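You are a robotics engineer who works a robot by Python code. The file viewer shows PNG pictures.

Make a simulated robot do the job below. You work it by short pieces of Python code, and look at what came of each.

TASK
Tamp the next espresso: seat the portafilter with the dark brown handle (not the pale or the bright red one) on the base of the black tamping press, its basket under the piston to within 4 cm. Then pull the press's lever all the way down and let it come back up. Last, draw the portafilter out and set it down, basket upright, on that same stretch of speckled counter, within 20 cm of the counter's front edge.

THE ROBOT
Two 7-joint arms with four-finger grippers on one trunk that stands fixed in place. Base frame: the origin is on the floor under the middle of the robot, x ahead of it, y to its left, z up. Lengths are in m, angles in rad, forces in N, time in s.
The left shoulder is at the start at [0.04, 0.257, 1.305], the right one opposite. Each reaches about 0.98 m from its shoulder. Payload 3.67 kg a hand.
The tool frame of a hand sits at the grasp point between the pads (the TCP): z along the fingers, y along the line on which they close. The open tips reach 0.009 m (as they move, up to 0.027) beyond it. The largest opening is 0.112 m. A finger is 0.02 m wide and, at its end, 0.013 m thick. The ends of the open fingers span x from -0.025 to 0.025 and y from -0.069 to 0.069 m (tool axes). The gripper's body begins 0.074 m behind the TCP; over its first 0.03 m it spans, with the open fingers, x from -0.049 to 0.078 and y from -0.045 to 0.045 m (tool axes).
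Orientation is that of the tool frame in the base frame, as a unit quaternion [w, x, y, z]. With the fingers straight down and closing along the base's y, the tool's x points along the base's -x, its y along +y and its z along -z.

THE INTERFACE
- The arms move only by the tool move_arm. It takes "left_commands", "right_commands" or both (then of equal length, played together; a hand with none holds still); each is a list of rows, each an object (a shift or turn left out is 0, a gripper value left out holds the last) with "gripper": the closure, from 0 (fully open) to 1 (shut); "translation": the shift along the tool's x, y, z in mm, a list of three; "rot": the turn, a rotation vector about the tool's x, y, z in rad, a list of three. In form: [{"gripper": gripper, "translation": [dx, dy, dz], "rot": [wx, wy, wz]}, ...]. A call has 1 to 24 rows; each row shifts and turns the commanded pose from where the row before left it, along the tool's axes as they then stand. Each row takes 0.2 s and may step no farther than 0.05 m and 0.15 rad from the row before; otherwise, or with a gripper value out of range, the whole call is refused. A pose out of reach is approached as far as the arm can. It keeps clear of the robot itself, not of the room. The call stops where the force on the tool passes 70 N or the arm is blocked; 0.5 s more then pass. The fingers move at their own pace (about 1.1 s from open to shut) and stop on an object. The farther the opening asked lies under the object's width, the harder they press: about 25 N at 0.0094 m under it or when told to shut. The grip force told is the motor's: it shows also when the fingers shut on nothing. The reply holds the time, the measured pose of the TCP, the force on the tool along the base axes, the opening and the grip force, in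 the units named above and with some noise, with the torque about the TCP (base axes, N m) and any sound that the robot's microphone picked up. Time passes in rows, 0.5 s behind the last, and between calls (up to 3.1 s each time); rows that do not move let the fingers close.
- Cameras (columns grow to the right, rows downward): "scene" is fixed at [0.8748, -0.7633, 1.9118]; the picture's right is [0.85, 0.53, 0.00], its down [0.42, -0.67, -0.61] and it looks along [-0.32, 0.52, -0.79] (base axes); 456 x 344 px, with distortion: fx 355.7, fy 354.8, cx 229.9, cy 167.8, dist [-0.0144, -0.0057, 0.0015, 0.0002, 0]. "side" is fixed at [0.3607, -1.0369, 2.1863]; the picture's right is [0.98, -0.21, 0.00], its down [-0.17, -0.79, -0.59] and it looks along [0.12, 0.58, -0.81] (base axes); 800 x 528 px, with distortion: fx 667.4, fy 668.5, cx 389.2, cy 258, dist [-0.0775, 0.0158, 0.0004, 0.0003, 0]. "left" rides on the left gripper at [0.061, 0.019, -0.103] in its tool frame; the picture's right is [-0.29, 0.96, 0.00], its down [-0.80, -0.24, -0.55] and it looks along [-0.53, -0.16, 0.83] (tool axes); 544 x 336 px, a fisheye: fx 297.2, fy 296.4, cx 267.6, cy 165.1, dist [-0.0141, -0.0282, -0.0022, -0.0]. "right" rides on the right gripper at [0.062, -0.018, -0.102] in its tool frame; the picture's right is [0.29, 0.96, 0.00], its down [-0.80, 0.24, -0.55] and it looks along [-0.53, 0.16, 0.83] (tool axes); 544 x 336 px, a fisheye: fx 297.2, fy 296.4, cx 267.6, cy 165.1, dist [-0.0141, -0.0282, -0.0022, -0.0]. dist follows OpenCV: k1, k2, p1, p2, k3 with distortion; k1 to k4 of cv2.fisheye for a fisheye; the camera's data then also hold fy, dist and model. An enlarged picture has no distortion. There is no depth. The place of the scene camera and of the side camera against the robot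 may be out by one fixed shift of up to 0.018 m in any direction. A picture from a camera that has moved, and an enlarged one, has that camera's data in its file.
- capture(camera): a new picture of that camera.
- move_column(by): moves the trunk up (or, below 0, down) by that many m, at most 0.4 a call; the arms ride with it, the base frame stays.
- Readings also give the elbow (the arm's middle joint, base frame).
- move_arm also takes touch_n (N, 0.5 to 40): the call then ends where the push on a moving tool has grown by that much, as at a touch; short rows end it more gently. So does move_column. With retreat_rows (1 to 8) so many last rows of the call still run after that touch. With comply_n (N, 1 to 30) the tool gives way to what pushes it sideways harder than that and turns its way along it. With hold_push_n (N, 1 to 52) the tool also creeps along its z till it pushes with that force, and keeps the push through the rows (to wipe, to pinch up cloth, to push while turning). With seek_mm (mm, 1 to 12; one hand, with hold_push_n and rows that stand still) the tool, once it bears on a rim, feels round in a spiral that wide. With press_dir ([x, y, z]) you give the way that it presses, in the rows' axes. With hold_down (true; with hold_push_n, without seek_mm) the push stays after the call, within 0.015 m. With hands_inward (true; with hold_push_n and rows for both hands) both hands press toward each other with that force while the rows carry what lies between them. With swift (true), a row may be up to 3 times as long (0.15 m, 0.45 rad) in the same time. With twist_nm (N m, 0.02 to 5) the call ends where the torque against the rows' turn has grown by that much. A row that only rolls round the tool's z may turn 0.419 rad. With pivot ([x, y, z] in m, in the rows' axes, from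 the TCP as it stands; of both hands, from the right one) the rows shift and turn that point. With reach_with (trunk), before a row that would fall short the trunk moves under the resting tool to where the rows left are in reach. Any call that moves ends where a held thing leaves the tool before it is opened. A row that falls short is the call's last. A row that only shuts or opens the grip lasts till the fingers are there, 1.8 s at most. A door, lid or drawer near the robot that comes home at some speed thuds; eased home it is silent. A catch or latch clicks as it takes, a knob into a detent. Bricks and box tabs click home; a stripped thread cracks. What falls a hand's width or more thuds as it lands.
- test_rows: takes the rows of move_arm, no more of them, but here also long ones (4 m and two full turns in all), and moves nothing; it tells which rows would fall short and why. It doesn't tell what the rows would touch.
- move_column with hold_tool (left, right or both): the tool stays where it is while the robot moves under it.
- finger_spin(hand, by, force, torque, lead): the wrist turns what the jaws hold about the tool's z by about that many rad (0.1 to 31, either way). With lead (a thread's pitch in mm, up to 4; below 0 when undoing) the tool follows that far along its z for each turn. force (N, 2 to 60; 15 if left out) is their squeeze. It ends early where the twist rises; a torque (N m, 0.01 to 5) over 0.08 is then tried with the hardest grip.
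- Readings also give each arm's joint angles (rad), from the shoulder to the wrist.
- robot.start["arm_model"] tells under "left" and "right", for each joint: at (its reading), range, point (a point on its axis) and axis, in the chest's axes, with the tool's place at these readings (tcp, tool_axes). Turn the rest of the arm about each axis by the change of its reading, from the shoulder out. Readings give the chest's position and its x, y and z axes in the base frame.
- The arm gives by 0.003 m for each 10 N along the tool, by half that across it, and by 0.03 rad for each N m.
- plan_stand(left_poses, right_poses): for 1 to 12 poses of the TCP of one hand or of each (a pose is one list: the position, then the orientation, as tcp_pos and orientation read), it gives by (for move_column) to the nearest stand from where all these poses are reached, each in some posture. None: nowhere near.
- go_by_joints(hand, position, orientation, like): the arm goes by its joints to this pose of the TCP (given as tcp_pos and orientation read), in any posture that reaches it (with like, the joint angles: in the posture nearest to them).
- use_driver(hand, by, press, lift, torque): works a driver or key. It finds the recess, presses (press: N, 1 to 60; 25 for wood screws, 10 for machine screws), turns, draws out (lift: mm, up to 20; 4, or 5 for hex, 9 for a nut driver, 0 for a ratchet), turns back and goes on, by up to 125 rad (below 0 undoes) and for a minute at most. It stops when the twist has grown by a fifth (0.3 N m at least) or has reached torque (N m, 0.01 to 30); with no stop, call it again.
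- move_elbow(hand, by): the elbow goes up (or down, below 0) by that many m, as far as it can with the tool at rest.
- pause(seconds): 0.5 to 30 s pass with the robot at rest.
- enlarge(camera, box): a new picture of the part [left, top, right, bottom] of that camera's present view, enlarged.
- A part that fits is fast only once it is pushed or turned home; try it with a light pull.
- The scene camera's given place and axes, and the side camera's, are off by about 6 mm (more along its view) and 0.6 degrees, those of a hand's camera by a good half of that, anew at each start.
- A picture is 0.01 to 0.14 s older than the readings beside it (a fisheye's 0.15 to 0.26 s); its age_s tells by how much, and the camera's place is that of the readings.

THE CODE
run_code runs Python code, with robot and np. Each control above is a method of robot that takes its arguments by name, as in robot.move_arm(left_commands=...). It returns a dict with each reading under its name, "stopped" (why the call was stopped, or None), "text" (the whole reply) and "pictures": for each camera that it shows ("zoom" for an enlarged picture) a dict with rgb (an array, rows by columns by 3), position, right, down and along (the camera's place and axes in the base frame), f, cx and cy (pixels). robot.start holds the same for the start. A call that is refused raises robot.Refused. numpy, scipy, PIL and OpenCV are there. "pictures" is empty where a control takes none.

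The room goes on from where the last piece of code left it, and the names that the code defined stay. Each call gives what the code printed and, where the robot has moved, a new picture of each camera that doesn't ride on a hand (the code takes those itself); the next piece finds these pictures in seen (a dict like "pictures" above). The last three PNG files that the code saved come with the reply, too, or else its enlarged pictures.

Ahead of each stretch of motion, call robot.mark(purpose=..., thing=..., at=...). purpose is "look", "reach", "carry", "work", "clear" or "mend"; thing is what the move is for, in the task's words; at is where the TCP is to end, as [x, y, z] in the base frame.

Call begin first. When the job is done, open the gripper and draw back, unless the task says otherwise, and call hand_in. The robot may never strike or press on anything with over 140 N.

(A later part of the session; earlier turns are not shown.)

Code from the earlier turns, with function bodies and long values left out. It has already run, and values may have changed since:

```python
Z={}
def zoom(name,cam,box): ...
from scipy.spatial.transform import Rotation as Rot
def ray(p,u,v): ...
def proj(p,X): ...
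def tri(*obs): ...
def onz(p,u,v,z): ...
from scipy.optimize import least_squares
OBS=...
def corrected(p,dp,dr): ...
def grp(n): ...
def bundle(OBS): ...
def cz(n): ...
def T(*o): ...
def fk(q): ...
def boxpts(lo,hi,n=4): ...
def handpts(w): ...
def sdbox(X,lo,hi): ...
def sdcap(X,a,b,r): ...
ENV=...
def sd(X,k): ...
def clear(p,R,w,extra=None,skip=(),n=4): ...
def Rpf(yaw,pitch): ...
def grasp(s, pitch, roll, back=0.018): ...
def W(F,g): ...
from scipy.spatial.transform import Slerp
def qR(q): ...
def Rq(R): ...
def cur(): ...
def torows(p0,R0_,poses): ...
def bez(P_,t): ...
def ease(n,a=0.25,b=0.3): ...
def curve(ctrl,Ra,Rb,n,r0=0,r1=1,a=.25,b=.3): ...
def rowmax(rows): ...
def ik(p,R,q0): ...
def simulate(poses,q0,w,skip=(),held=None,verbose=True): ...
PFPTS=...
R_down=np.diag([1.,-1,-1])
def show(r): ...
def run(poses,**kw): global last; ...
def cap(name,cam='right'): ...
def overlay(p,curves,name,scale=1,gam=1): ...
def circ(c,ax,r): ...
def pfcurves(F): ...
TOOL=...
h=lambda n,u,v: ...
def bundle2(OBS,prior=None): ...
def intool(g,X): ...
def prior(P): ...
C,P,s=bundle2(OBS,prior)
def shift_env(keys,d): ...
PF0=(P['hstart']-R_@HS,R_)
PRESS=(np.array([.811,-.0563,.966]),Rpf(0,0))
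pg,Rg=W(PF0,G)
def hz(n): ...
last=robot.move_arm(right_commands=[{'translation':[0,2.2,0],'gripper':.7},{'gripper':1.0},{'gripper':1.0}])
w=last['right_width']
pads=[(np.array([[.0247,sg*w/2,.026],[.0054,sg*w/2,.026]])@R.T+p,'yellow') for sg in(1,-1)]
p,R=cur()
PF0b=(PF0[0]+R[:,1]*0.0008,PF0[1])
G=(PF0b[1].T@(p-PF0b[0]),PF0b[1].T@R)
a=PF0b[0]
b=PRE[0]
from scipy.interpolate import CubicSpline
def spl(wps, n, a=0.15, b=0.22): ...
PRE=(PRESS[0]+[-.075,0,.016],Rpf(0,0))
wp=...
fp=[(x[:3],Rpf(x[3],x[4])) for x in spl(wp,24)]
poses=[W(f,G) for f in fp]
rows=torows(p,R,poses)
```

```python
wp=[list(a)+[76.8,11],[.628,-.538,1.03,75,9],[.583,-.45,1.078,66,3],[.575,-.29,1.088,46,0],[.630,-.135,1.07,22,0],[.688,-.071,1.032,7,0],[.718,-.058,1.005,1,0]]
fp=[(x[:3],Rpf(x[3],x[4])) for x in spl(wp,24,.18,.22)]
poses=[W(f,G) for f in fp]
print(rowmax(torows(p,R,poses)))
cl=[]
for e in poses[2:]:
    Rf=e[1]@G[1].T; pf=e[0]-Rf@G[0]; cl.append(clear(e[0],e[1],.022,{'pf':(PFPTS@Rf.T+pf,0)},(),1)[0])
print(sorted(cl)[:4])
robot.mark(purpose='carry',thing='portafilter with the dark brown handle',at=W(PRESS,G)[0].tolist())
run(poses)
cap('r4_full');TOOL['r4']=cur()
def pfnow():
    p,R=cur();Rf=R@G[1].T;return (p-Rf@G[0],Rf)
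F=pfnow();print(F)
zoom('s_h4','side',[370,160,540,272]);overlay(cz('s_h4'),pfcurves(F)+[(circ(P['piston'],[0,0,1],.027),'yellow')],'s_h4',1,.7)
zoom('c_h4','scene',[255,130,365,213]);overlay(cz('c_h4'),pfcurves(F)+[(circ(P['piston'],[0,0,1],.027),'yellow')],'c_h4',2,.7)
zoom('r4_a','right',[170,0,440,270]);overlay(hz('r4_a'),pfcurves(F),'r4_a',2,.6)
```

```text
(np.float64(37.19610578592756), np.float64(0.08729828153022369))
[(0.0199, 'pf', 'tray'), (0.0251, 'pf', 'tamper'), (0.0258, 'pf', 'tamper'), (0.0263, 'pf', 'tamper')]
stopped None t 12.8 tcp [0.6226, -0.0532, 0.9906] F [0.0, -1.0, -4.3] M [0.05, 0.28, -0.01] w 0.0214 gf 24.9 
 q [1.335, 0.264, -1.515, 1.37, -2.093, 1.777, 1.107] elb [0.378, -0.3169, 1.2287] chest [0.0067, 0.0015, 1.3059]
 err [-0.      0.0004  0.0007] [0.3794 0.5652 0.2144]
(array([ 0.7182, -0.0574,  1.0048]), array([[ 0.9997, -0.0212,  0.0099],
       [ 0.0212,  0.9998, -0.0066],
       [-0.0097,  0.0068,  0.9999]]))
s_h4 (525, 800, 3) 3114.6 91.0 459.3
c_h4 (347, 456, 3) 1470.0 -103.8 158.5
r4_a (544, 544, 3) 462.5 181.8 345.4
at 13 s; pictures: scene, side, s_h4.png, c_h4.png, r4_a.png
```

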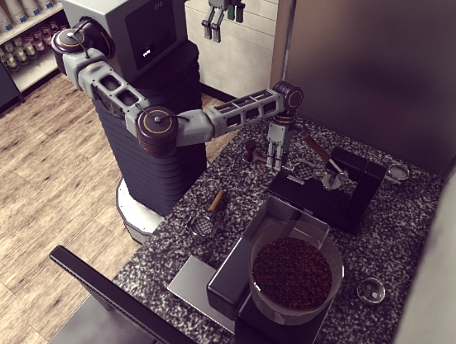

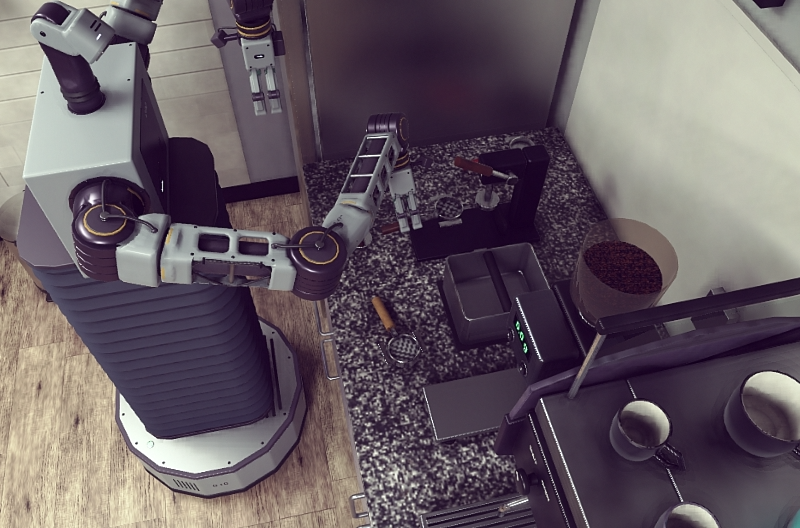

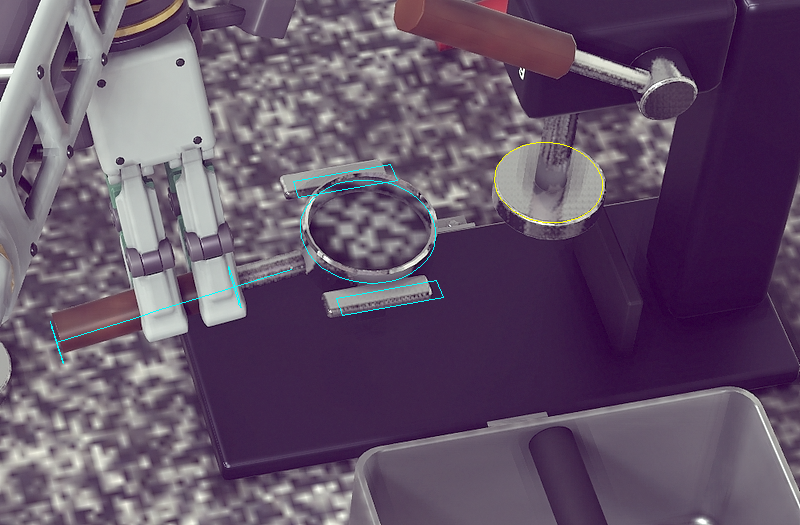

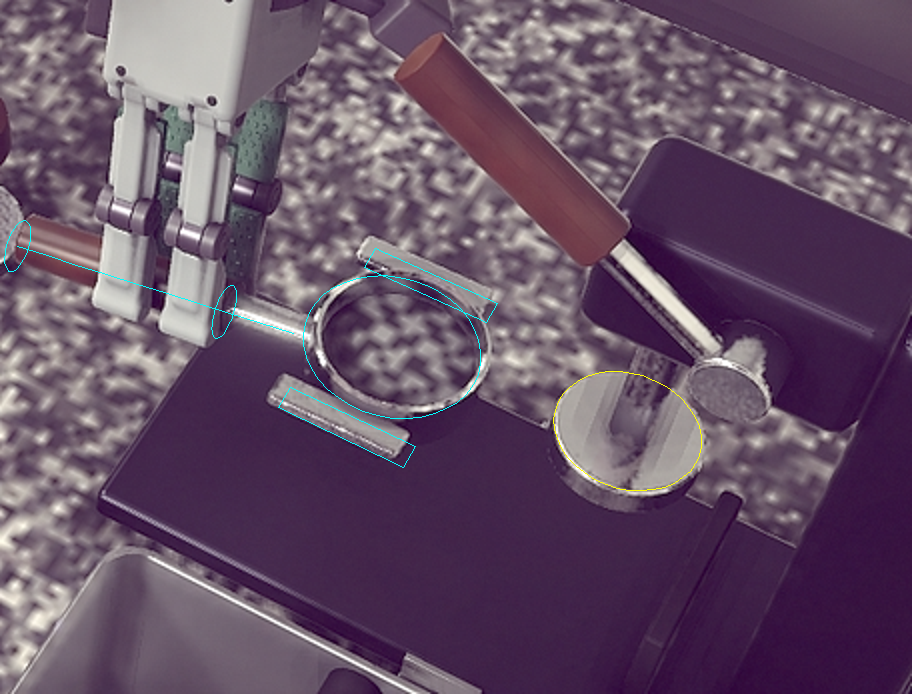

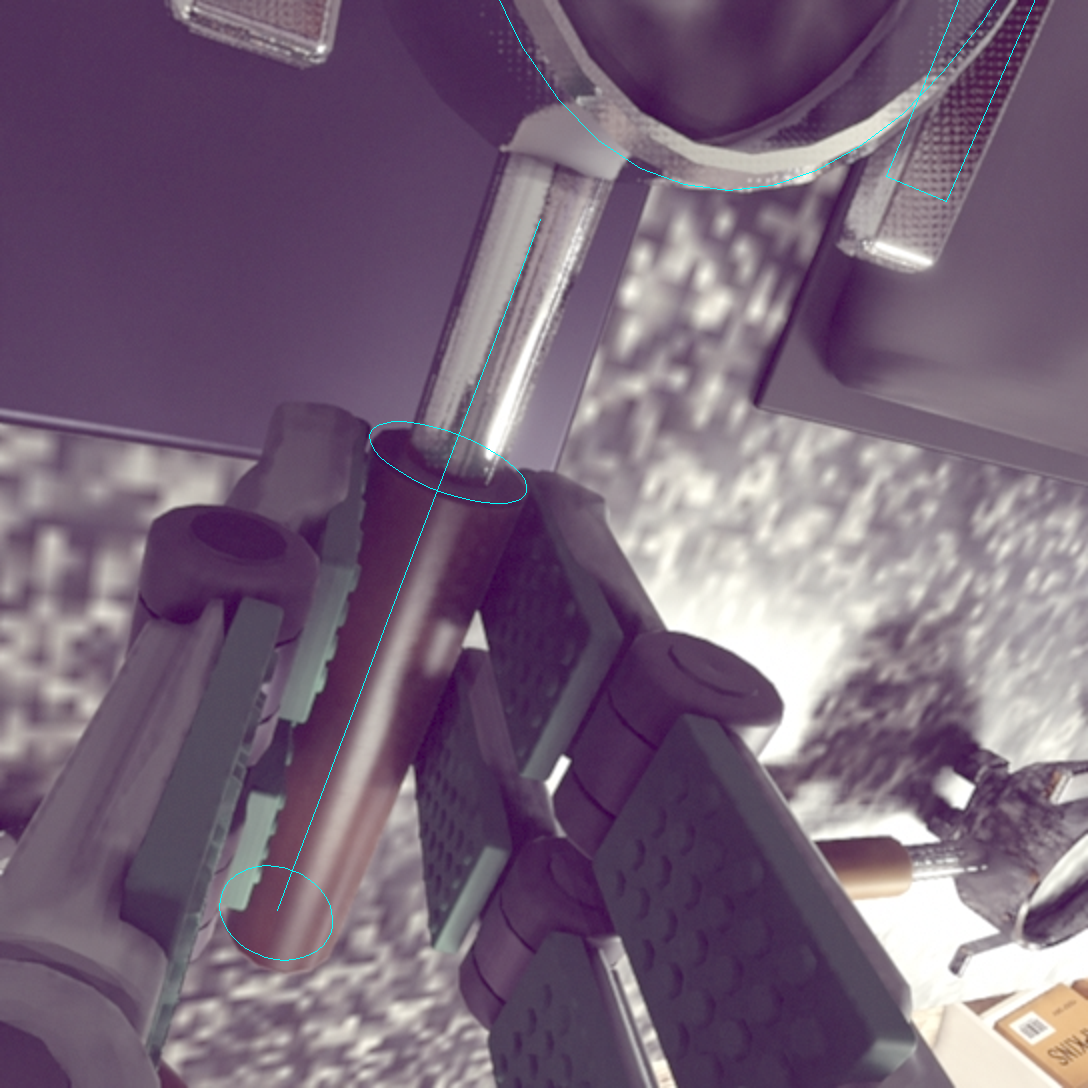

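```python
rim=T(('s_h4',369,229),h('c_h4',401,346));print(rim,F[0])
for s1,c1 in [((326,305),(268,395)),((432,289),(397,450)),((280,176),(371,236)),((383,160),(495,291))]:
    print(T(('s_h4',)+s1,h('c_h4',*c1)))
print('piston',T(('s_h4',549,182),h('c_h4',628,431)))
print('base corners',T(('s_h4',224,468),h('c_h4',101,495)), onz(hz('r4_a'),*h('r4_a',552,470)[1:],.911),onz(hz('r4_a'),*h('r4_a',0,410)[1:],.911),onz(hz('r4_a'),*h('r4_a',655,185)[1:],.911))
```

```text
(array([ 0.7203, -0.052 ,  0.9999]), array([0.0003, 0.0003])) [ 0.7182 -0.0574  1.0048]
(array([ 0.6867, -0.0972,  0.9988]), array([0.0019, 0.0019]))
(array([ 0.7401, -0.0979,  1.0012]), array([0.0001, 0.0001]))
(array([ 0.6862, -0.0057,  0.9967]), array([0., 0.]))
(array([ 0.7399, -0.0075,  0.9992]), array([0.0006, 0.0006]))
piston (array([ 0.8115, -0.0561,  1.0178]), array([0., 0.]))
base corners (array([ 0.6328, -0.1165,  0.9075]), array([0.0003, 0.0003])) [ 0.6379 -0.1265  0.911 ] [ 0.6316 -0.009   0.911 ] [ 0.6974 -0.1282  0.911 ]
at 13 s; pictures: none, as the robot has not moved
```

```python
OBS.update({
'sc4_a':[('s_h4',120,161),h('c_h4',121,71)],'sc4_b':[('s_h4',198,139),h('c_h4',212,100)],
'sc4_c':[('s_h4',104,84)],'sc4_d':[('s_h4',180,63)],
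'sc0_a':[('s_grip',405,360)],'sc0_b':[('s_grip',473,349)],'sc0_c':[('s_grip',396,312)],'sc0_d':[('s_grip',466,300)],
'scl_a':[('s_lgrip',362,300)],'scl_b':[('s_lgrip',450,288)],'scl_c':[('s_lgrip',345,217)],'scl_d':[('s_lgrip',435,206)],
'sc1_a':[('s_h1',339,300)],'sc1_b':[('s_h1',340,204)],
'rim4':[('s_h4',369,229),h('c_h4',401,346)],
'base_fr':[('s_h4',224,468),h('c_h4',101,495),('l_a',141,316),('r_b',183,149),h('r4_a',536,502)],
'skidL_b4':[('s_h4',281,181),h('c_h4',366,244),h('r4_a',255,30)],
})
SC={'sc4_a':('r4',-1,1,0),'sc4_b':('r4',1,1,0),'sc4_c':('r4',-1,1,1),'sc4_d':('r4',1,1,1),'sc0_a':('r',1,-1,0),'sc0_b':('r',-1,-1,0),'sc0_c':('r',1,-1,1),'sc0_d':('r',-1,-1,1),
'scl_a':('l',1,-1,0),'scl_b':('l',-1,-1,0),'scl_c':('l',1,-1,1),'scl_d':('l',-1,-1,1),'sc1_a':('r1',-1,1,0),'sc1_b':('r1',1,1,0)}
OBS.pop('skidL_b4')
F4=F
def prior2(P):
    r=prior(P)
    for row in(0,1):
        A=np.array([intool(g,P[k])*[sx,sy,1] for k,(g,sx,sy,rw) in SC.items() if rw==row]);r+=list(((A-A.mean(0))/.0008).ravel())
    r+=list((P['rim4']-F4[0])/.002)
    return r
import inspect
def bundle3(OBS,prior,Pinit,x0=None):
    groups=sorted({grp(n) for o in OBS.values() for n,_,_ in o}); names=list(OBS)
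    X0=np.array([Pinit[k] if k in Pinit else tri(*[(Z[n],u,v) for n,u,v in OBS[k]])[0] for k in names])
    ng=len(groups)
    rays={(k,n):ray(Z[n],u,v) for k in names for n,u,v in OBS[k]}
    def unpack(x):
        sh=x[:3]; C={}
        for i,g in enumerate(groups):
            dp=x[9+6*i:12+6*i].copy(); dr=x[12+6*i:15+6*i].copy()
            if g in('s','c'): dp+=sh
            if g[0]=='r': dp+=TOOL[g][1]@x[3:6]; dr+=TOOL[g][1]@x[6:9]
            C[g]=(dp,dr)
        return C,x[9+6*ng:].reshape(-1,3)
    def res(x):
        C,X=unpack(x); r=list(x[:3]/0.009)+list(x[3:6]/.002)+list(x[6:9]/.004)
        for i,g in enumerate(groups):
            sp,sr=(0.004,0.007) if g in('s','c') else (.002,.004) if g=='l' else (.0006,.002)
            r+=list(x[9+6*i:12+6*i]/sp)+list(x[12+6*i:15+6*i]/sr)
        RM={g:Rot.from_rotvec(C[g][1]).as_matrix() for g in groups}
        for k,Xk in zip(names,X):
            for n,u,v in OBS[k]:
                o,d=rays[(k,n)];g=grp(n);e=Xk-o-C[g][0];d=RM[g]@d
                r+=list((e-d*(e@d))/.001)
        r+=prior(dict(zip(names,X)))
        return np.array(r)
    s=least_squares(res,np.r_[np.zeros(9+6*ng),X0.ravel()],loss='soft_l1',x_scale=0.01)
    C,X=unpack(s.x)
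    return C,dict(zip(names,X)),s
Pi=dict(P)
for k,(g,sx,sy,rw) in SC.items(): Pi[k]=TOOL[g][0]+TOOL[g][1]@[sx*.019,sy*.04,-.08-.045*rw]
Pi.pop('base_fr')
C,P,s=bundle3(OBS,prior2,Pi);MOUNT=s.x[3:9].copy()
print(s.cost,s.x[:9])
for g in C: print(g,C[g])
for k in P:
    if k[:2] not in('pa','pl'): print(k,P[k],[ (n,np.round(proj(cz(n),P[k])[0]-[u,v],1).tolist()) for n,u,v in OBS[k]])
for k,(g,*_) in SC.items():print(k,intool(g,P[k]))
print(P['pale_tip'],P['pale_basket'],F4[0])
```

```text
40.71969274527805 [ 0.0101  0.0129  0.0018  0.0001 -0.0046  0.0014  0.002  -0.0023 -0.0028]
c (array([ 0.0118,  0.0143, -0.0019]), array([-0.0075, -0.0025,  0.0078]))
l (array([ 0.0016, -0.001 ,  0.0012]), array([-0.0063, -0.005 , -0.0012]))
r (array([-0.0002, -0.0047, -0.0014]), array([-0.0022, -0.0025,  0.0038]))
r1 (array([-0.0033,  0.0019, -0.0028]), array([-0.0032,  0.002 ,  0.002 ]))
r4 (array([ 0.0006,  0.0041, -0.0031]), array([0.0024, 0.003 , 0.0021]))
s (array([0.0099, 0.0131, 0.0067]), array([-0.0003,  0.0018,  0.0009]))
tamp_top [ 0.5088 -0.0289  0.9817] [('s_mid', [-1.3, -0.4]), ('c_mid', [-0.4, 0.9]), ('l_a', [0.8, 1.1])]
tamp_base [ 0.5094 -0.0291  0.912 ] [('s_mid', [0.4, -0.0]), ('c_mid', [-0.5, -0.2]), ('l_a', [0.3, -0.6]), ('r_b', [-0.4, 0.6])]
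base_fl [0.6314 0.006  0.9125] [('s_mid', [-0.1, -0.7]), ('c_mid', [0.3, 0.2]), ('l_a', [-0.5, -0.4])]
base_fr [ 0.6312 -0.1216  0.9123] [('s_h4', [0.9, 0.3]), ('c_h4', [-1.8, -0.1]), ('l_a', [-0.4, 0.8]), ('r_b', [0.8, 0.1]), ('r4_a', [-1.8, -0.9])]
scale1 [ 0.5611 -0.4498  0.9239] [('s_pf2', [-4.1, -0.2]), ('c_pf', [0.1, 0.8]), ('r_a', [-0.1, 0.7])]
scale2 [ 0.5626 -0.5674  0.9256] [('s_pf2', [-0.0, 1.2]), ('c_pf2', [0.1, -0.4]), ('r1_b', [0.6, -0.6])]
piston [ 0.8096 -0.0581  1.0186] [('s_lever', [-0.2, -0.8]), ('c_lever', [-0.5, 1.4]), ('r_press', [0.6, 0.5])]
knock_fl [ 0.6733 -0.1996  1.0106] [('s_mid', [-2.1, 4.3]), ('c_mid', [1.6, -1.7]), ('r_a', [0.0, 1.0]), ('r_b', [-0.3, -0.1])]
red_basket [0.9809 0.156  0.953 ] [('s_lever', [1.7, 6.3]), ('c_press', [0.3, -0.7]), ('r_b', [0.4, 0.2])]
lever_tip [ 0.7111 -0.0975  1.2017] [('s_lever', [-0.1, 0.2]), ('c_lever', [0.2, -0.1])]
lever_start [ 0.7865 -0.1025  1.1609] [('s_lever', [-0.4, -1.5]), ('c_lever', [-0.4, 1.1])]
hub [ 0.8407 -0.1052  1.1221] [('s_lever', [-0.0, 0.6]), ('c_lever', [0.3, -0.3])]
basket [ 0.6404 -0.5455  0.9843] [('s_pf2', [0.4, 1.0]), ('c_pf2', [0.2, -0.6])]
hstart [ 0.6263 -0.6063  0.9448] [('s_pf2', [-0.7, -2.7]), ('c_pf2', [1.2, -0.0]), ('r1_b', [-1.1, 1.6]), ('r1_c', [-0.4, 3.0])]
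skidL_a [ 0.6067 -0.517   0.9833] [('s_pf2', [0.0, 0.5]), ('c_pf2', [0.1, -0.2])]
skidL_b [ 0.595  -0.5661  0.972 ] [('s_pf2', [-0.3, 0.7]), ('c_pf2', [0.4, -0.4]), ('r1_b', [0.4, 0.8])]
skidR_b [ 0.6717 -0.584   0.9732] [('s_pf2', [-0.6, 0.6]), ('c_pf2', [0.3, 0.1]), ('r1_c', [0.4, -0.0])]
htip [ 0.607  -0.6898  0.9096] [('s_pf3', [0.3, 0.0]), ('r1_a', [-0.4, 0.1])]
head_fbr [ 0.7829 -0.0806  1.0962] [('s_lever', [1.3, 0.5]), ('r_press', [0.5, -0.1]), ('c_lever', [-0.4, -0.4])]
stop_tfr [ 0.8457 -0.101   0.9652] [('s_base', [-0.1, -1.4]), ('r_press', [-0.9, -0.8])]
sc4_a [ 0.5894 -0.0519  1.0791] [('s_h4', [-2.6, 0.8]), ('c_h4', [2.3, 0.1])]
sc4_b [ 0.628  -0.0516  1.085 ] [('s_h4', [-2.0, 1.2]), ('c_h4', [3.2, 0.6])]
sc4_c [ 0.5845 -0.0375  1.119 ] [('s_h4', [-3.1, 0.0])]
sc4_d [ 0.6219 -0.0372  1.1247] [('s_h4', [-1.3, -0.0])]
sc0_a [ 0.3398 -0.3918  1.4157] [('s_grip', [-0.3, -0.8])]
sc0_b [ 0.3789 -0.3919  1.4157] [('s_grip', [-0.3, -0.9])]
sc0_c [ 0.3404 -0.3926  1.4587] [('s_grip', [-0.5, -0.1])]
sc0_d [ 0.3788 -0.3926  1.4588] [('s_grip', [-1.1, 0.4])]
scl_a [0.3282 0.0256 1.4089] [('s_lgrip', [0.1, 0.3])]
scl_b [0.3671 0.0256 1.4088] [('s_lgrip', [0.7, 0.4])]
scl_c [0.3285 0.0247 1.4519] [('s_lgrip', [0.8, 1.2])]
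scl_d [0.3668 0.0247 1.4518] [('s_lgrip', [0.7, 0.8])]
sc1_a [ 0.5585 -0.6924  1.113 ] [('s_h1', [2.7, 1.3])]
sc1_b [ 0.5678 -0.6563  1.126 ] [('s_h1', [2.4, 4.1])]
rim4 [ 0.7186 -0.0567  1.0039] [('s_h4', [1.4, -0.5]), ('c_h4', [-1.3, -0.4])]
sc4_a [-0.0196  0.0315 -0.0869]
sc4_b [ 0.0194  0.0314 -0.0871]
sc4_c [-0.0185  0.0323 -0.1296]
sc4_d [ 0.0194  0.0322 -0.1297]
sc0_a [ 0.0195 -0.0314 -0.0868]
sc0_b [-0.0195 -0.0315 -0.0868]
sc0_c [ 0.019  -0.0322 -0.1298]
sc0_d [-0.0195 -0.0321 -0.1299]
scl_a [ 0.0196 -0.0311 -0.087 ]
scl_b [-0.0193 -0.0311 -0.0871]
scl_c [ 0.0193 -0.032  -0.1301]
scl_d [-0.0189 -0.032  -0.13  ]
sc1_a [-0.0193  0.0305 -0.0871]
sc1_b [ 0.0202  0.0306 -0.0871]
[ 0.5116 -0.2083  0.9087] [ 0.5399 -0.3682  0.954 ] [ 0.7182 -0.0574  1.0048]
at 13 s; pictures: none, as the robot has not moved
```

```python
shift_env(['pbase','stop','head','piston','rod','lever','knock','tamper'],np.array([-.0013,-.002,.001]))
PRESS=(np.array([.8092,-.0585,.9685]),Rpf(0,0))
a=pfnow()[0];b=PRESS[0]+[0,0,.006]
fp=curve([a,[.745,-.058,.975],b],pfnow()[1],PRESS[1],7,0,.7,.2,.5)
poses=[W(f,G) for f in fp]
simulate(poses,last['right_joint angles'],.022,held=G)
robot.mark(purpose='carry',thing='portafilter with the dark brown handle',at=W(PRESS,G)[0].tolist())
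run(poses)
print(pfnow()[0])
zoom('s_h5','side',[400,160,570,272]);overlay(cz('s_h5'),pfcurves(pfnow())+[(circ(P['piston'],[0,0,1],.027),'yellow')],'s_h5',1,.7)
zoom('c_h5','scene',[275,140,385,223]);overlay(cz('c_h5'),pfcurves(pfnow())+[(circ(P['piston'],[0,0,1],.027),'yellow')],'c_h5',2,.7)
```

```text
0 [ 0.629 -0.053  0.984] [ 1.33  0.23 -1.52  1.3  -2.1   1.75  1.08] err0.000 elb [ 0.38 -0.31  1.22] [(0.0231, 'pf', 'piston'), (0.0303, 'pf', 'tamper')]
1 [ 0.646 -0.053  0.973] [ 1.33  0.2  -1.53  1.21 -2.11  1.72  1.04] err0.000 elb [ 0.38 -0.3   1.22] [(0.0166, 'pf', 'piston'), (0.0196, 'pf', 'pbase')]
2 [ 0.664 -0.052  0.966] [ 1.33  0.15 -1.53  1.11 -2.12  1.69  1.  ] err0.000 elb [ 0.38 -0.28  1.22] [(0.0127, 'pf', 'pbase'), (0.0155, 'fing', 'pbase')]
3 [ 0.684 -0.052  0.962] [ 1.33  0.1  -1.54  1.   -2.12  1.65  0.95] err0.000 elb [ 0.38 -0.26  1.22] [(0.0087, 'pf', 'pbase'), (0.0111, 'fing', 'pbase')]
4 [ 0.698 -0.052  0.96 ] [ 1.33  0.06 -1.54  0.9  -2.12  1.63  0.91] err0.000 elb [ 0.38 -0.25  1.22] [(0.0066, 'pf', 'pbase'), (0.0096, 'fing', 'pbase')]
5 [ 0.709 -0.052  0.959] [ 1.34  0.03 -1.54  0.83 -2.12  1.61  0.87] err0.000 elb [ 0.38 -0.24  1.22] [(0.0061, 'pf', 'pbase'), (0.0091, 'fing', 'pbase')]
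6 [ 0.714 -0.052  0.959] [ 1.34  0.01 -1.54  0.79 -2.12  1.6   0.85] err0.000 elb [ 0.38 -0.23  1.22] [(0.004, 'pf', 'stop'), (0.006, 'pf', 'pbase')]
stopped None t 15.3 tcp [0.7143, -0.052, 0.9592] F [0.1, -0.4, -4.1] M [0.03, 0.3, 0.05] w 0.0214 gf 24.9 
 q [1.342, 0.044, -1.543, 0.857, -2.129, 1.611, 0.89] elb [0.3857, -0.2405, 1.2302] chest [0.0071, 0.0018, 1.3059]
 err [ 0.0004  0.0004 -0.0002] [-0.3466 -0.4978 -0.1639]
[ 0.8094 -0.0583  0.9752]
s_h5 (525, 800, 3) 3109.8 -49.6 459.4
c_h5 (347, 456, 3) 1467.8 -186.0 117.1
at 15 s; pictures: scene, side, s_h5.png, c_h5.png
```

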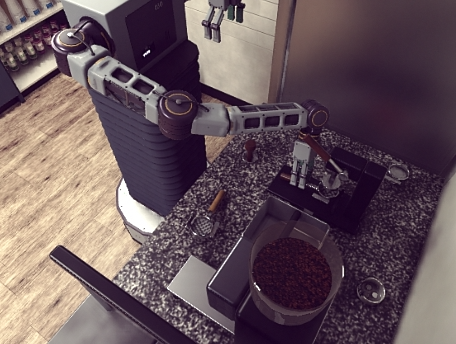

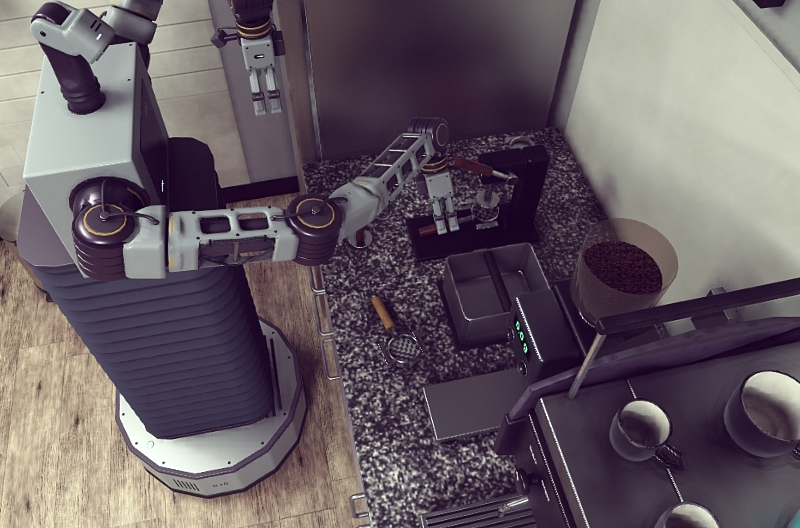

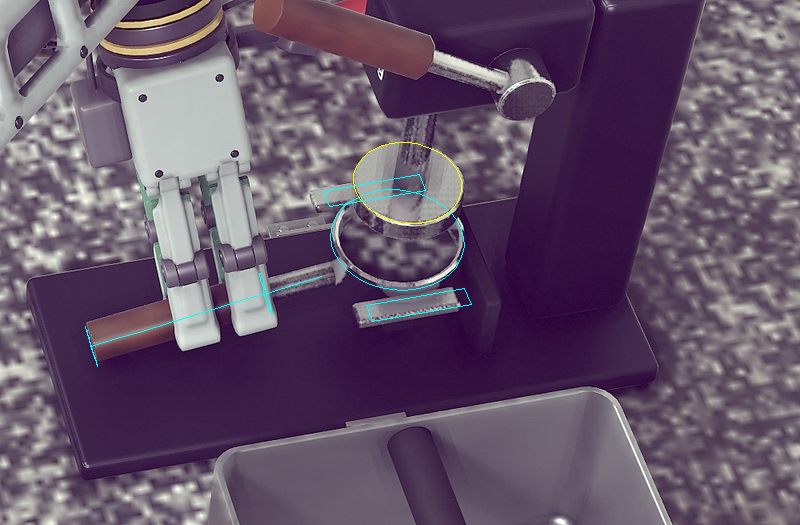

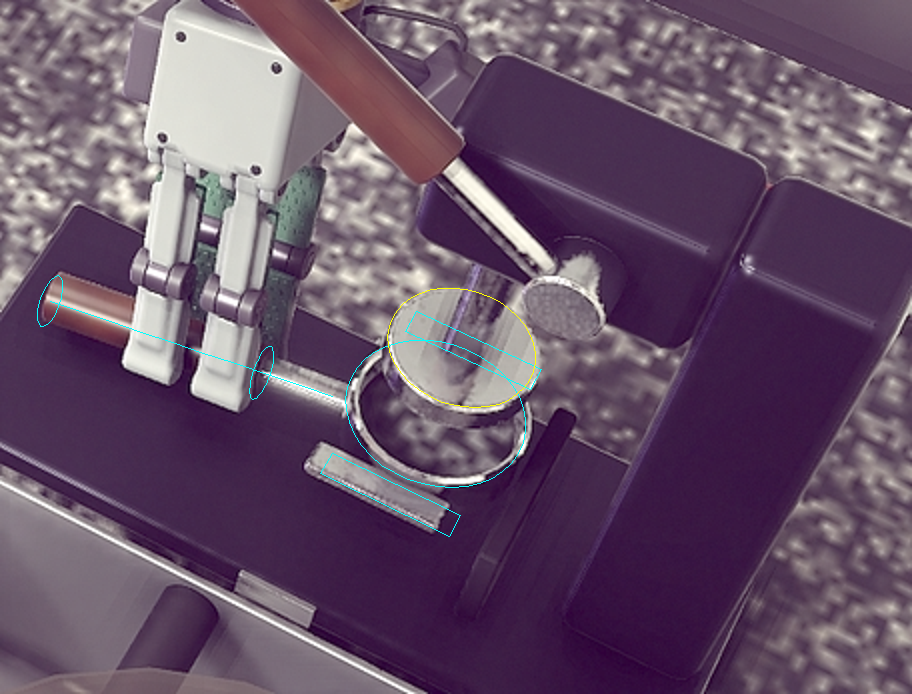

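```python
p,R=cur()
poses=[(p+[0,0,-.0015*(i+1)],R) for i in range(9)]
robot.mark(purpose='carry',thing='portafilter with the dark brown handle',at=W(PRESS,G)[0].tolist())
run(poses,touch_n=4)
print(last['text'][:300]);print(pfnow()[0])
```

```text
stopped stopped in row 6 (right hand): the force on the tool changed by as much as was asked; the commanded pose now lies on the row's line, as far along as the tool got t 17.1 tcp [0.7143, -0.0548, 0.9546] F [0.2, 0.1, -3.1] M [0.0, 0.19, 0.04] w 0.0214 gf 24.5 
 q [1.335, 0.049, -1.548, 0.859, -2.131, 1.604, 0.892] elb [0.3851, -0.242, 1.2268] chest [0.007, 0.0017, 1.3059]
 err [ 0.     -0.0028  0.0089] [-0.0093  0.0214  0.1121]
time: 17.1
left_tcp_pos: [0.3483, 0.06, 1.3221]
left_orientation: [-0.002, 0.0, 1.0, 0.0]
left_force: [0.2, 0.0, 0.0]
left_moment: [0.0, -0.01, -0.01]
left_width: 0.1118
left_gripper_force: 0.1
left_joint angles: [2.538, 0.637, -1.859, 2.098, 2.384, -1.503, 1.318]
left_elbow: [0.2185, 0.4415, 1.5531
[ 0.8095 -0.0609  0.9706]
at 17 s; pictures: scene, side
```

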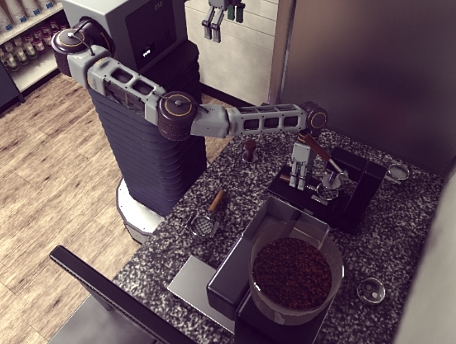

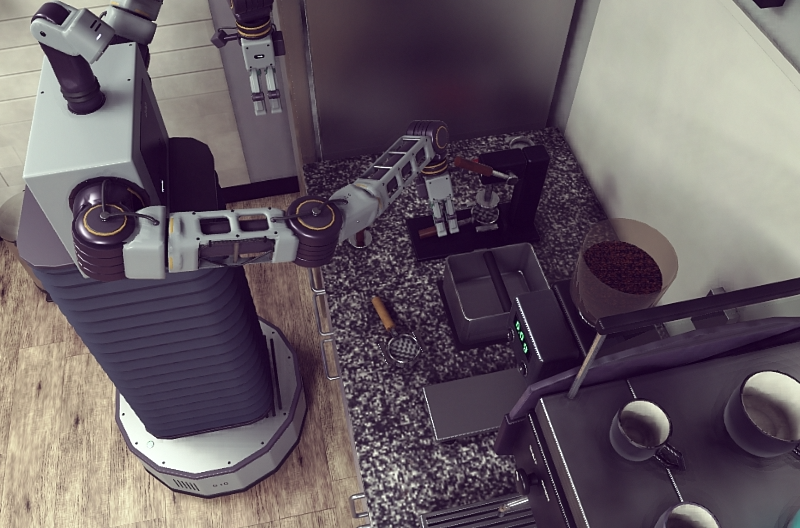

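```python
rimc=[(circ([P['piston'][0],P['piston'][1],.9705],[0,0,1],r),'lime') for r in(.0345,.030)]
zoom('s_h6','side',[440,175,545,244]);overlay(cz('s_h6'),rimc+[(circ(P['piston'],[0,0,1],.027),'yellow')],'s_h6',1,.7)
zoom('c_h6','scene',[295,160,365,213]);overlay(cz('c_h6'),rimc+[(circ(P['piston'],[0,0,1],.027),'yellow')],'c_h6',2,.7)
r=robot.capture(camera='right');print(r.get('right_tcp_pos'))
```

```text
s_h6 (525, 800, 3) 5048.7 -384.8 630.5
c_h6 (347, 456, 3) 2309.0 -422.8 52.1
None
at 17 s; pictures: s_h6.png, c_h6.png
```

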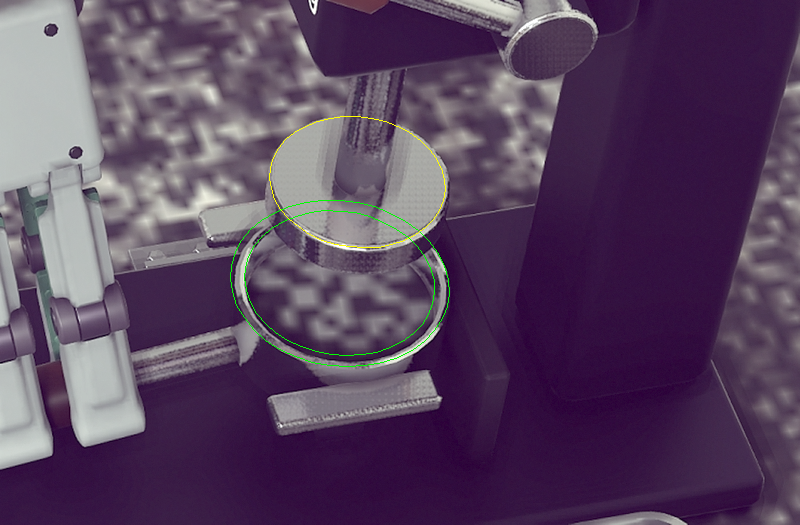

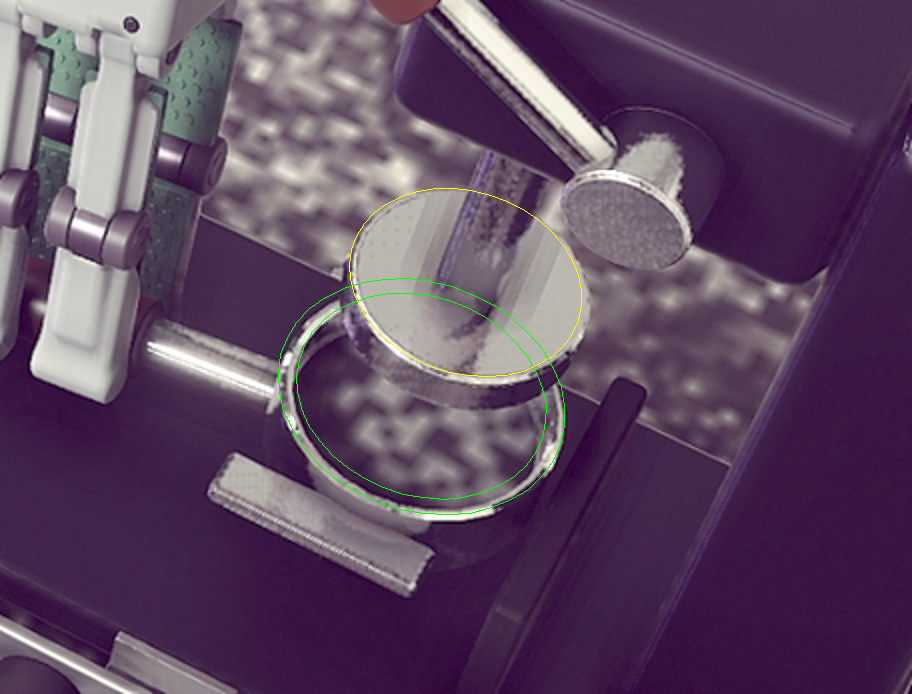

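```python
HUB=np.array([.8407,-.0985,1.1221]);A0=31.8
def Ry(d): return Rot.from_euler('y',d,degrees=True).as_matrix()
def leverpose(delta,r=.122,lean=3,depth=.005,hub=None):
    hub=HUB if hub is None else hub
    a=np.radians(A0-delta);R=Ry(-lean-delta)@R_down
    return hub+r*np.array([-np.cos(a),0,np.sin(a)])-depth*R[:,2],R
p,R=cur();p1=p+[0,.0025,0]
pl,Rl=leverpose(0)
ENV['pfb']=('c',[.81,-.058,.93],[.81,-.058,.94],.04);ENV['pfh']=('c',[.742,-.058,.944],[.652,-.058,.926],.011)
wp=[list(p1)+[0],list(p1-.035*R[:,2]+[-.006,0,0])+[0],[.655,-.032,1.06,.12],[.615,-.055,1.14,.5],[.635,-.092,1.205,.95],[.69,-.0985,1.212,1],list(pl)+[1]]
sl=Slerp([0,1],Rot.from_matrix([R,Rl]))
up=[(x[:3],sl(np.clip(x[3],0,1)).as_matrix()) for x in spl(wp,18,.2,.3)]
print(rowmax(torows(p1,R,up)))
q=simulate(up,last['right_joint angles'],.05)
arc=[leverpose(d) for d in range(10,91,10)]
simulate(arc,q,.022,skip=('lever',))
print(robot.test_rows(right_commands=torows(p,R,up[1::2]+arc))['text'])
```

```text
(np.float64(28.73783003534202), np.float64(0.06801124150104951))
0 [ 0.712 -0.049  0.961] [ 1.34  0.01 -1.54  0.8  -2.13  1.6   0.87] err0.000 elb [ 0.38 -0.23  1.23] [(0.0063, 'fing', 'pbase'), (0.0137, 'fing', 'pfh')]
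1 [ 0.708 -0.044  0.974] [ 1.36  0.02 -1.54  0.84 -2.12  1.63  0.89] err0.000 elb [ 0.38 -0.23  1.23] [(0.0162, 'fing', 'pfh'), (0.0191, 'fing', 'pbase')]
2 [ 0.7   -0.037  0.993] [ 1.38  0.03 -1.53  0.89 -2.11  1.67  0.91] err0.000 elb [ 0.39 -0.24  1.24] [(0.0276, 'cam', 'head'), (0.029, 'fing', 'pfh')]
3 [ 0.686 -0.032  1.017] [ 1.4   0.07 -1.51  0.99 -2.09  1.72  0.95] err0.000 elb [ 0.39 -0.25  1.25] [(0.0375, 'cam', 'head'), (0.0507, 'fing', 'pfh')]
4 [ 0.67  -0.031  1.04 ] [ 1.42  0.12 -1.48  1.1  -2.07  1.77  0.99] err0.000 elb [ 0.39 -0.27  1.25] [(0.0486, 'cam', 'head'), (0.0691, 'body', 'lever')]
5 [ 0.653 -0.032  1.063] [ 1.43  0.17 -1.45  1.21 -2.03  1.82  1.02] err0.000 elb [ 0.39 -0.29  1.26] [(0.0609, 'cam', 'head'), (0.0661, 'body', 'lever')]
6 [ 0.637 -0.036  1.087] [ 1.44  0.22 -1.41  1.3  -2.    1.85  1.05] err0.000 elb [ 0.39 -0.3   1.26] [(0.0652, 'body', 'lever'), (0.071, 'fing', 'lever')]
7 [ 0.624 -0.043  1.111] [ 1.45  0.27 -1.37  1.38 -1.95  1.88  1.06] err0.000 elb [ 0.38 -0.32  1.27] [(0.0664, 'body', 'lever'), (0.0671, 'fing', 'lever')]
8 [ 0.616 -0.053  1.137] [ 1.46  0.33 -1.31  1.44 -1.9   1.9   1.06] err0.000 elb [ 0.38 -0.34  1.28] [(0.0624, 'cam', 'lever'), (0.0667, 'fing', 'lever')]
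9 [ 0.614 -0.067  1.162] [ 1.47  0.38 -1.26  1.47 -1.85  1.9   1.03] err0.000 elb [ 0.38 -0.36  1.28] [(0.0648, 'fing', 'lever'), (0.0649, 'cam', 'lever')]
10 [ 0.62  -0.081  1.187] [ 1.48  0.41 -1.21  1.45 -1.8   1.9   0.98] err0.000 elb [ 0.37 -0.37  1.29] [(0.0568, 'fing', 'lever'), (0.0752, 'cam', 'lever')]
11 [ 0.636 -0.093  1.206] [ 1.5   0.41 -1.17  1.38 -1.77  1.9   0.91] err0.000 elb [ 0.37 -0.37  1.29] [(0.0438, 'fing', 'lever'), (0.0855, 'body', 'lever')]
12 [ 0.663 -0.097  1.214] [ 1.53  0.37 -1.18  1.25 -1.77  1.88  0.83] err0.000 elb [ 0.38 -0.36  1.3 ] [(0.0225, 'fing', 'lever'), (0.0816, 'body', 'lever')]
13 [ 0.688 -0.098  1.212] [ 1.55  0.32 -1.19  1.13 -1.79  1.86  0.76] err0.000 elb [ 0.38 -0.34  1.31] [(0.0126, 'fing', 'lever'), (0.0744, 'fing', 'head')]
14 [ 0.707 -0.099  1.207] [ 1.56  0.28 -1.2   1.02 -1.81  1.84  0.7 ] err0.000 elb [ 0.39 -0.33  1.31] [(0.0109, 'fing', 'lever'), (0.0546, 'fing', 'head')]
15 [ 0.721 -0.099  1.2  ] [ 1.57  0.24 -1.21  0.94 -1.82  1.82  0.66] err0.000 elb [ 0.39 -0.31  1.32] [(0.0103, 'fing', 'lever'), (0.039, 'fing', 'head')]
16 [ 0.731 -0.099  1.195] [ 1.57  0.21 -1.22  0.88 -1.83  1.8   0.63] err0.000 elb [ 0.39 -0.3   1.32] [(0.01, 'fing', 'lever'), (0.0279, 'fing', 'head')]
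17 [ 0.737 -0.098  1.191] [ 1.58  0.19 -1.22  0.84 -1.84  1.79  0.61] err0.000 elb [ 0.39 -0.3   1.32] [(0.0099, 'fing', 'lever'), (0.0214, 'fing', 'head')]
0 [ 0.726 -0.098  1.172] [ 1.5   0.35 -1.24  1.17 -1.92  1.67  0.76] err0.000 elb [ 0.38 -0.35  1.29] [(0.0245, 'fing', 'head'), (0.0674, 'fing', 'rod')]
1 [ 0.719 -0.098  1.152] [ 1.45  0.46 -1.27  1.4  -2.04  1.54  0.88] err0.000 elb [ 0.37 -0.39  1.27] [(0.0283, 'fing', 'head'), (0.0611, 'fing', 'rod')]
2 [ 0.716 -0.098  1.13 ] [ 1.39  0.54 -1.31  1.57 -2.21  1.41  0.99] err0.000 elb [ 0.35 -0.41  1.26] [(0.0295, 'fing', 'head'), (0.0554, 'fing', 'rod')]
3 [ 0.717 -0.098  1.108] [ 1.34  0.6  -1.37  1.68 -2.42  1.3   1.12] err0.000 elb [ 0.34 -0.43  1.24] [(0.028, 'fing', 'head'), (0.0506, 'fing', 'rod')]
4 [ 0.721 -0.098  1.087] [ 1.28  0.63 -1.43  1.74 -2.67  1.2   1.26] err0.000 elb [ 0.33 -0.44  1.22] [(0.0238, 'fing', 'head'), (0.0463, 'fing', 'rod')]
5 [ 0.729 -0.098  1.067] [ 1.49  0.62 -1.79  1.74 -2.84  1.08  1.62] err0.012 elb [ 0.34 -0.44  1.27] [(0.0229, 'fing', 'head'), (0.04, 'fing', 'rod')]
6 [ 0.74  -0.098  1.048] [ 1.96  0.21 -2.55  1.69 -2.84  1.01  2.43] err0.051 elb [ 0.37 -0.31  1.41] [(0.0236, 'fing', 'piston'), (0.029, 'fing', 'head')]
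7 [ 0.754 -0.098  1.032] [ 1.88  0.1  -2.55  1.59 -2.84  1.15  2.61] err0.211 elb [ 0.38 -0.28  1.39] [(0.004, 'fing', 'piston'), (0.0219, 'fing', 'rod')]
8 [ 0.771 -0.098  1.018] [ 1.78  0.   -2.55  1.45 -2.84  1.28  2.73] err0.338 elb [ 0.39 -0.24  1.35] [(-0.0039, 'wrist', 'tamper'), (-0.0004, 'fing', 'piston')]
right hand would fall short: row 17, 18 (row 17: joint 3, 5 at its end (1 is at the shoulder); short by 0.022 m and 0.192 rad; another posture of the arm reaches the last pose; with reach_with the robot looks for a place from which the rows are in reach)
at 17 s; pictures: scene, side
```

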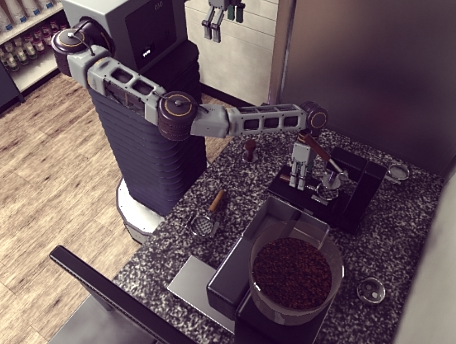

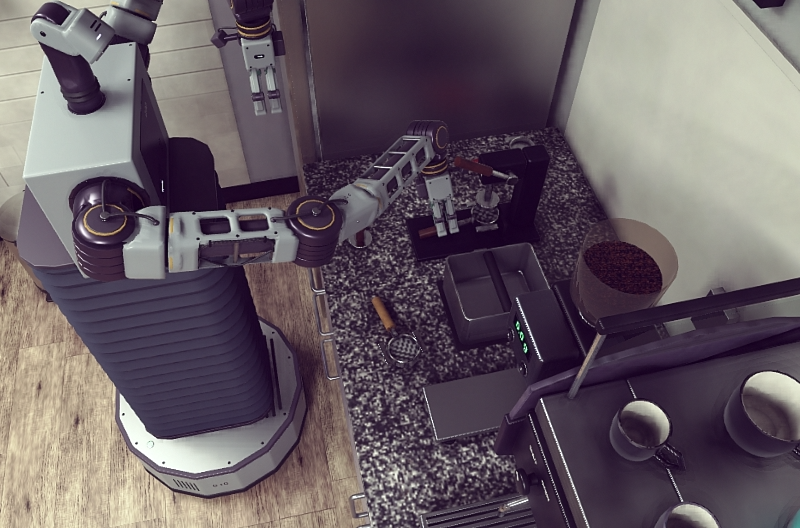

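```python
def leverpose(delta,r=.122,lean=3,roll=0,depth=.005,hub=None):
    hub=HUB if hub is None else hub
    a0=np.radians(A0);u0=np.array([-np.cos(a0),0,np.sin(a0)])
    R0_=Rot.from_rotvec(-np.radians(roll)*u0).as_matrix()@Ry(-lean)@R_down
    D=Ry(-delta);R=D@R0_
    return hub+r*(D@u0)-depth*R[:,2],R
for lean,roll in [(0,15),(0,30),(-10,20),(-10,30),(-15,35),(-20,40),(-8,0),(0,-15)]:
    pl,Rl=leverpose(0,lean=lean,roll=roll)
    wp[-1]=list(pl)+[1];sl=Slerp([0,1],Rot.from_matrix([R,Rl]))
    up=[(x[:3],sl(np.clip(x[3],0,1)).as_matrix()) for x in spl(wp,18,.2,.3)]
    arc=[leverpose(d,lean=lean,roll=roll) for d in range(10,91,10)]
    print(lean,roll,Rl[:,2],robot.test_rows(right_commands=torows(p,R,up[1::2]+arc))['text'][:150])
    print('    ',[clear(*arc[i],.022,None,('lever',),1)[0] for i in (0,3,5,6,7,8)])
```

```text
0 15 [ 0.0153  0.22   -0.9754] right hand would fall short: row 16, 17, 18 (row 16: joint 5 at its end (1 is at the shoulder); short by 0.019 m and 0.14 rad; another posture of the 
     [(0.023, 'fing', 'head'), (0.0284, 'fing', 'head'), (0.0225, 'fing', 'head'), (0.0268, 'fing', 'head'), (0.0084, 'fing', 'piston'), (0.0002, 'fing', 'piston')]
0 30 [ 0.06    0.4249 -0.9032] every row is in reach
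     [(0.0217, 'fing', 'head'), (0.0289, 'fing', 'head'), (0.0225, 'fing', 'head'), (0.0245, 'fing', 'head'), (0.0077, 'fing', 'piston'), (-0.0032, 'body', 'knock')]
-10 20 [-0.1441  0.3176 -0.9372] right hand would fall short: row 17, 18 (row 17: joint 5 at its end (1 is at the shoulder); short by 0.015 m and 0.122 rad; another posture of the arm
     [(0.0255, 'fing', 'head'), (0.0292, 'fing', 'head'), (0.0243, 'fing', 'head'), (0.0268, 'fing', 'piston'), (0.0091, 'fing', 'piston'), (-0.0028, 'fing', 'piston')]
-10 30 [-0.1081  0.4642 -0.8791] every row is in reach
     [(0.0239, 'fing', 'head'), (0.0296, 'fing', 'head'), (0.024, 'fing', 'head'), (0.0244, 'fing', 'piston'), (0.0119, 'fing', 'piston'), (-0.0011, 'fing', 'piston')]
-15 35 [-0.1676  0.5491 -0.8188] every row is in reach
     [(0.025, 'fing', 'head'), (0.0306, 'fing', 'head'), (0.0251, 'fing', 'head'), (0.0233, 'fing', 'piston'), (0.009, 'body', 'knock'), (-0.0096, 'body', 'knock')]
-20 40 [-0.2213  0.6292 -0.7451] every row is in reach
     [(0.0262, 'fing', 'head'), (0.0318, 'fing', 'head'), (0.0264, 'fing', 'head'), (0.022, 'fing', 'piston'), (0.0074, 'fing', 'piston'), (-0.0076, 'body', 'knock')]
-8 0 [-0.1392  0.     -0.9903] right hand would fall short: row 18 (row 18: joint 3, 5 at its end (1 is at the shoulder); short by 0.023 m and 0.175 rad; another posture of the arm 
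     [(0.028, 'fing', 'head'), (0.0284, 'fing', 'head'), (0.0263, 'fing', 'head'), (0.0243, 'fing', 'piston'), (0.0047, 'fing', 'piston'), (-0.0046, 'fing', 'piston')]
0 -15 [ 0.0153 -0.22   -0.9754] right hand would fall short: row 18 (row 18: joint 3, 5 at its end (1 is at the shoulder); short by 0.006 m and 0.052 rad; another posture of the arm 
     [(0.0267, 'fing', 'head'), (0.0271, 'fing', 'head'), (0.0249, 'fing', 'head'), (0.0198, 'fing', 'piston'), (0.0036, 'fing', 'piston'), (-0.0245, 'wrist', 'tamper')]
at 17 s; pictures: scene, side
```

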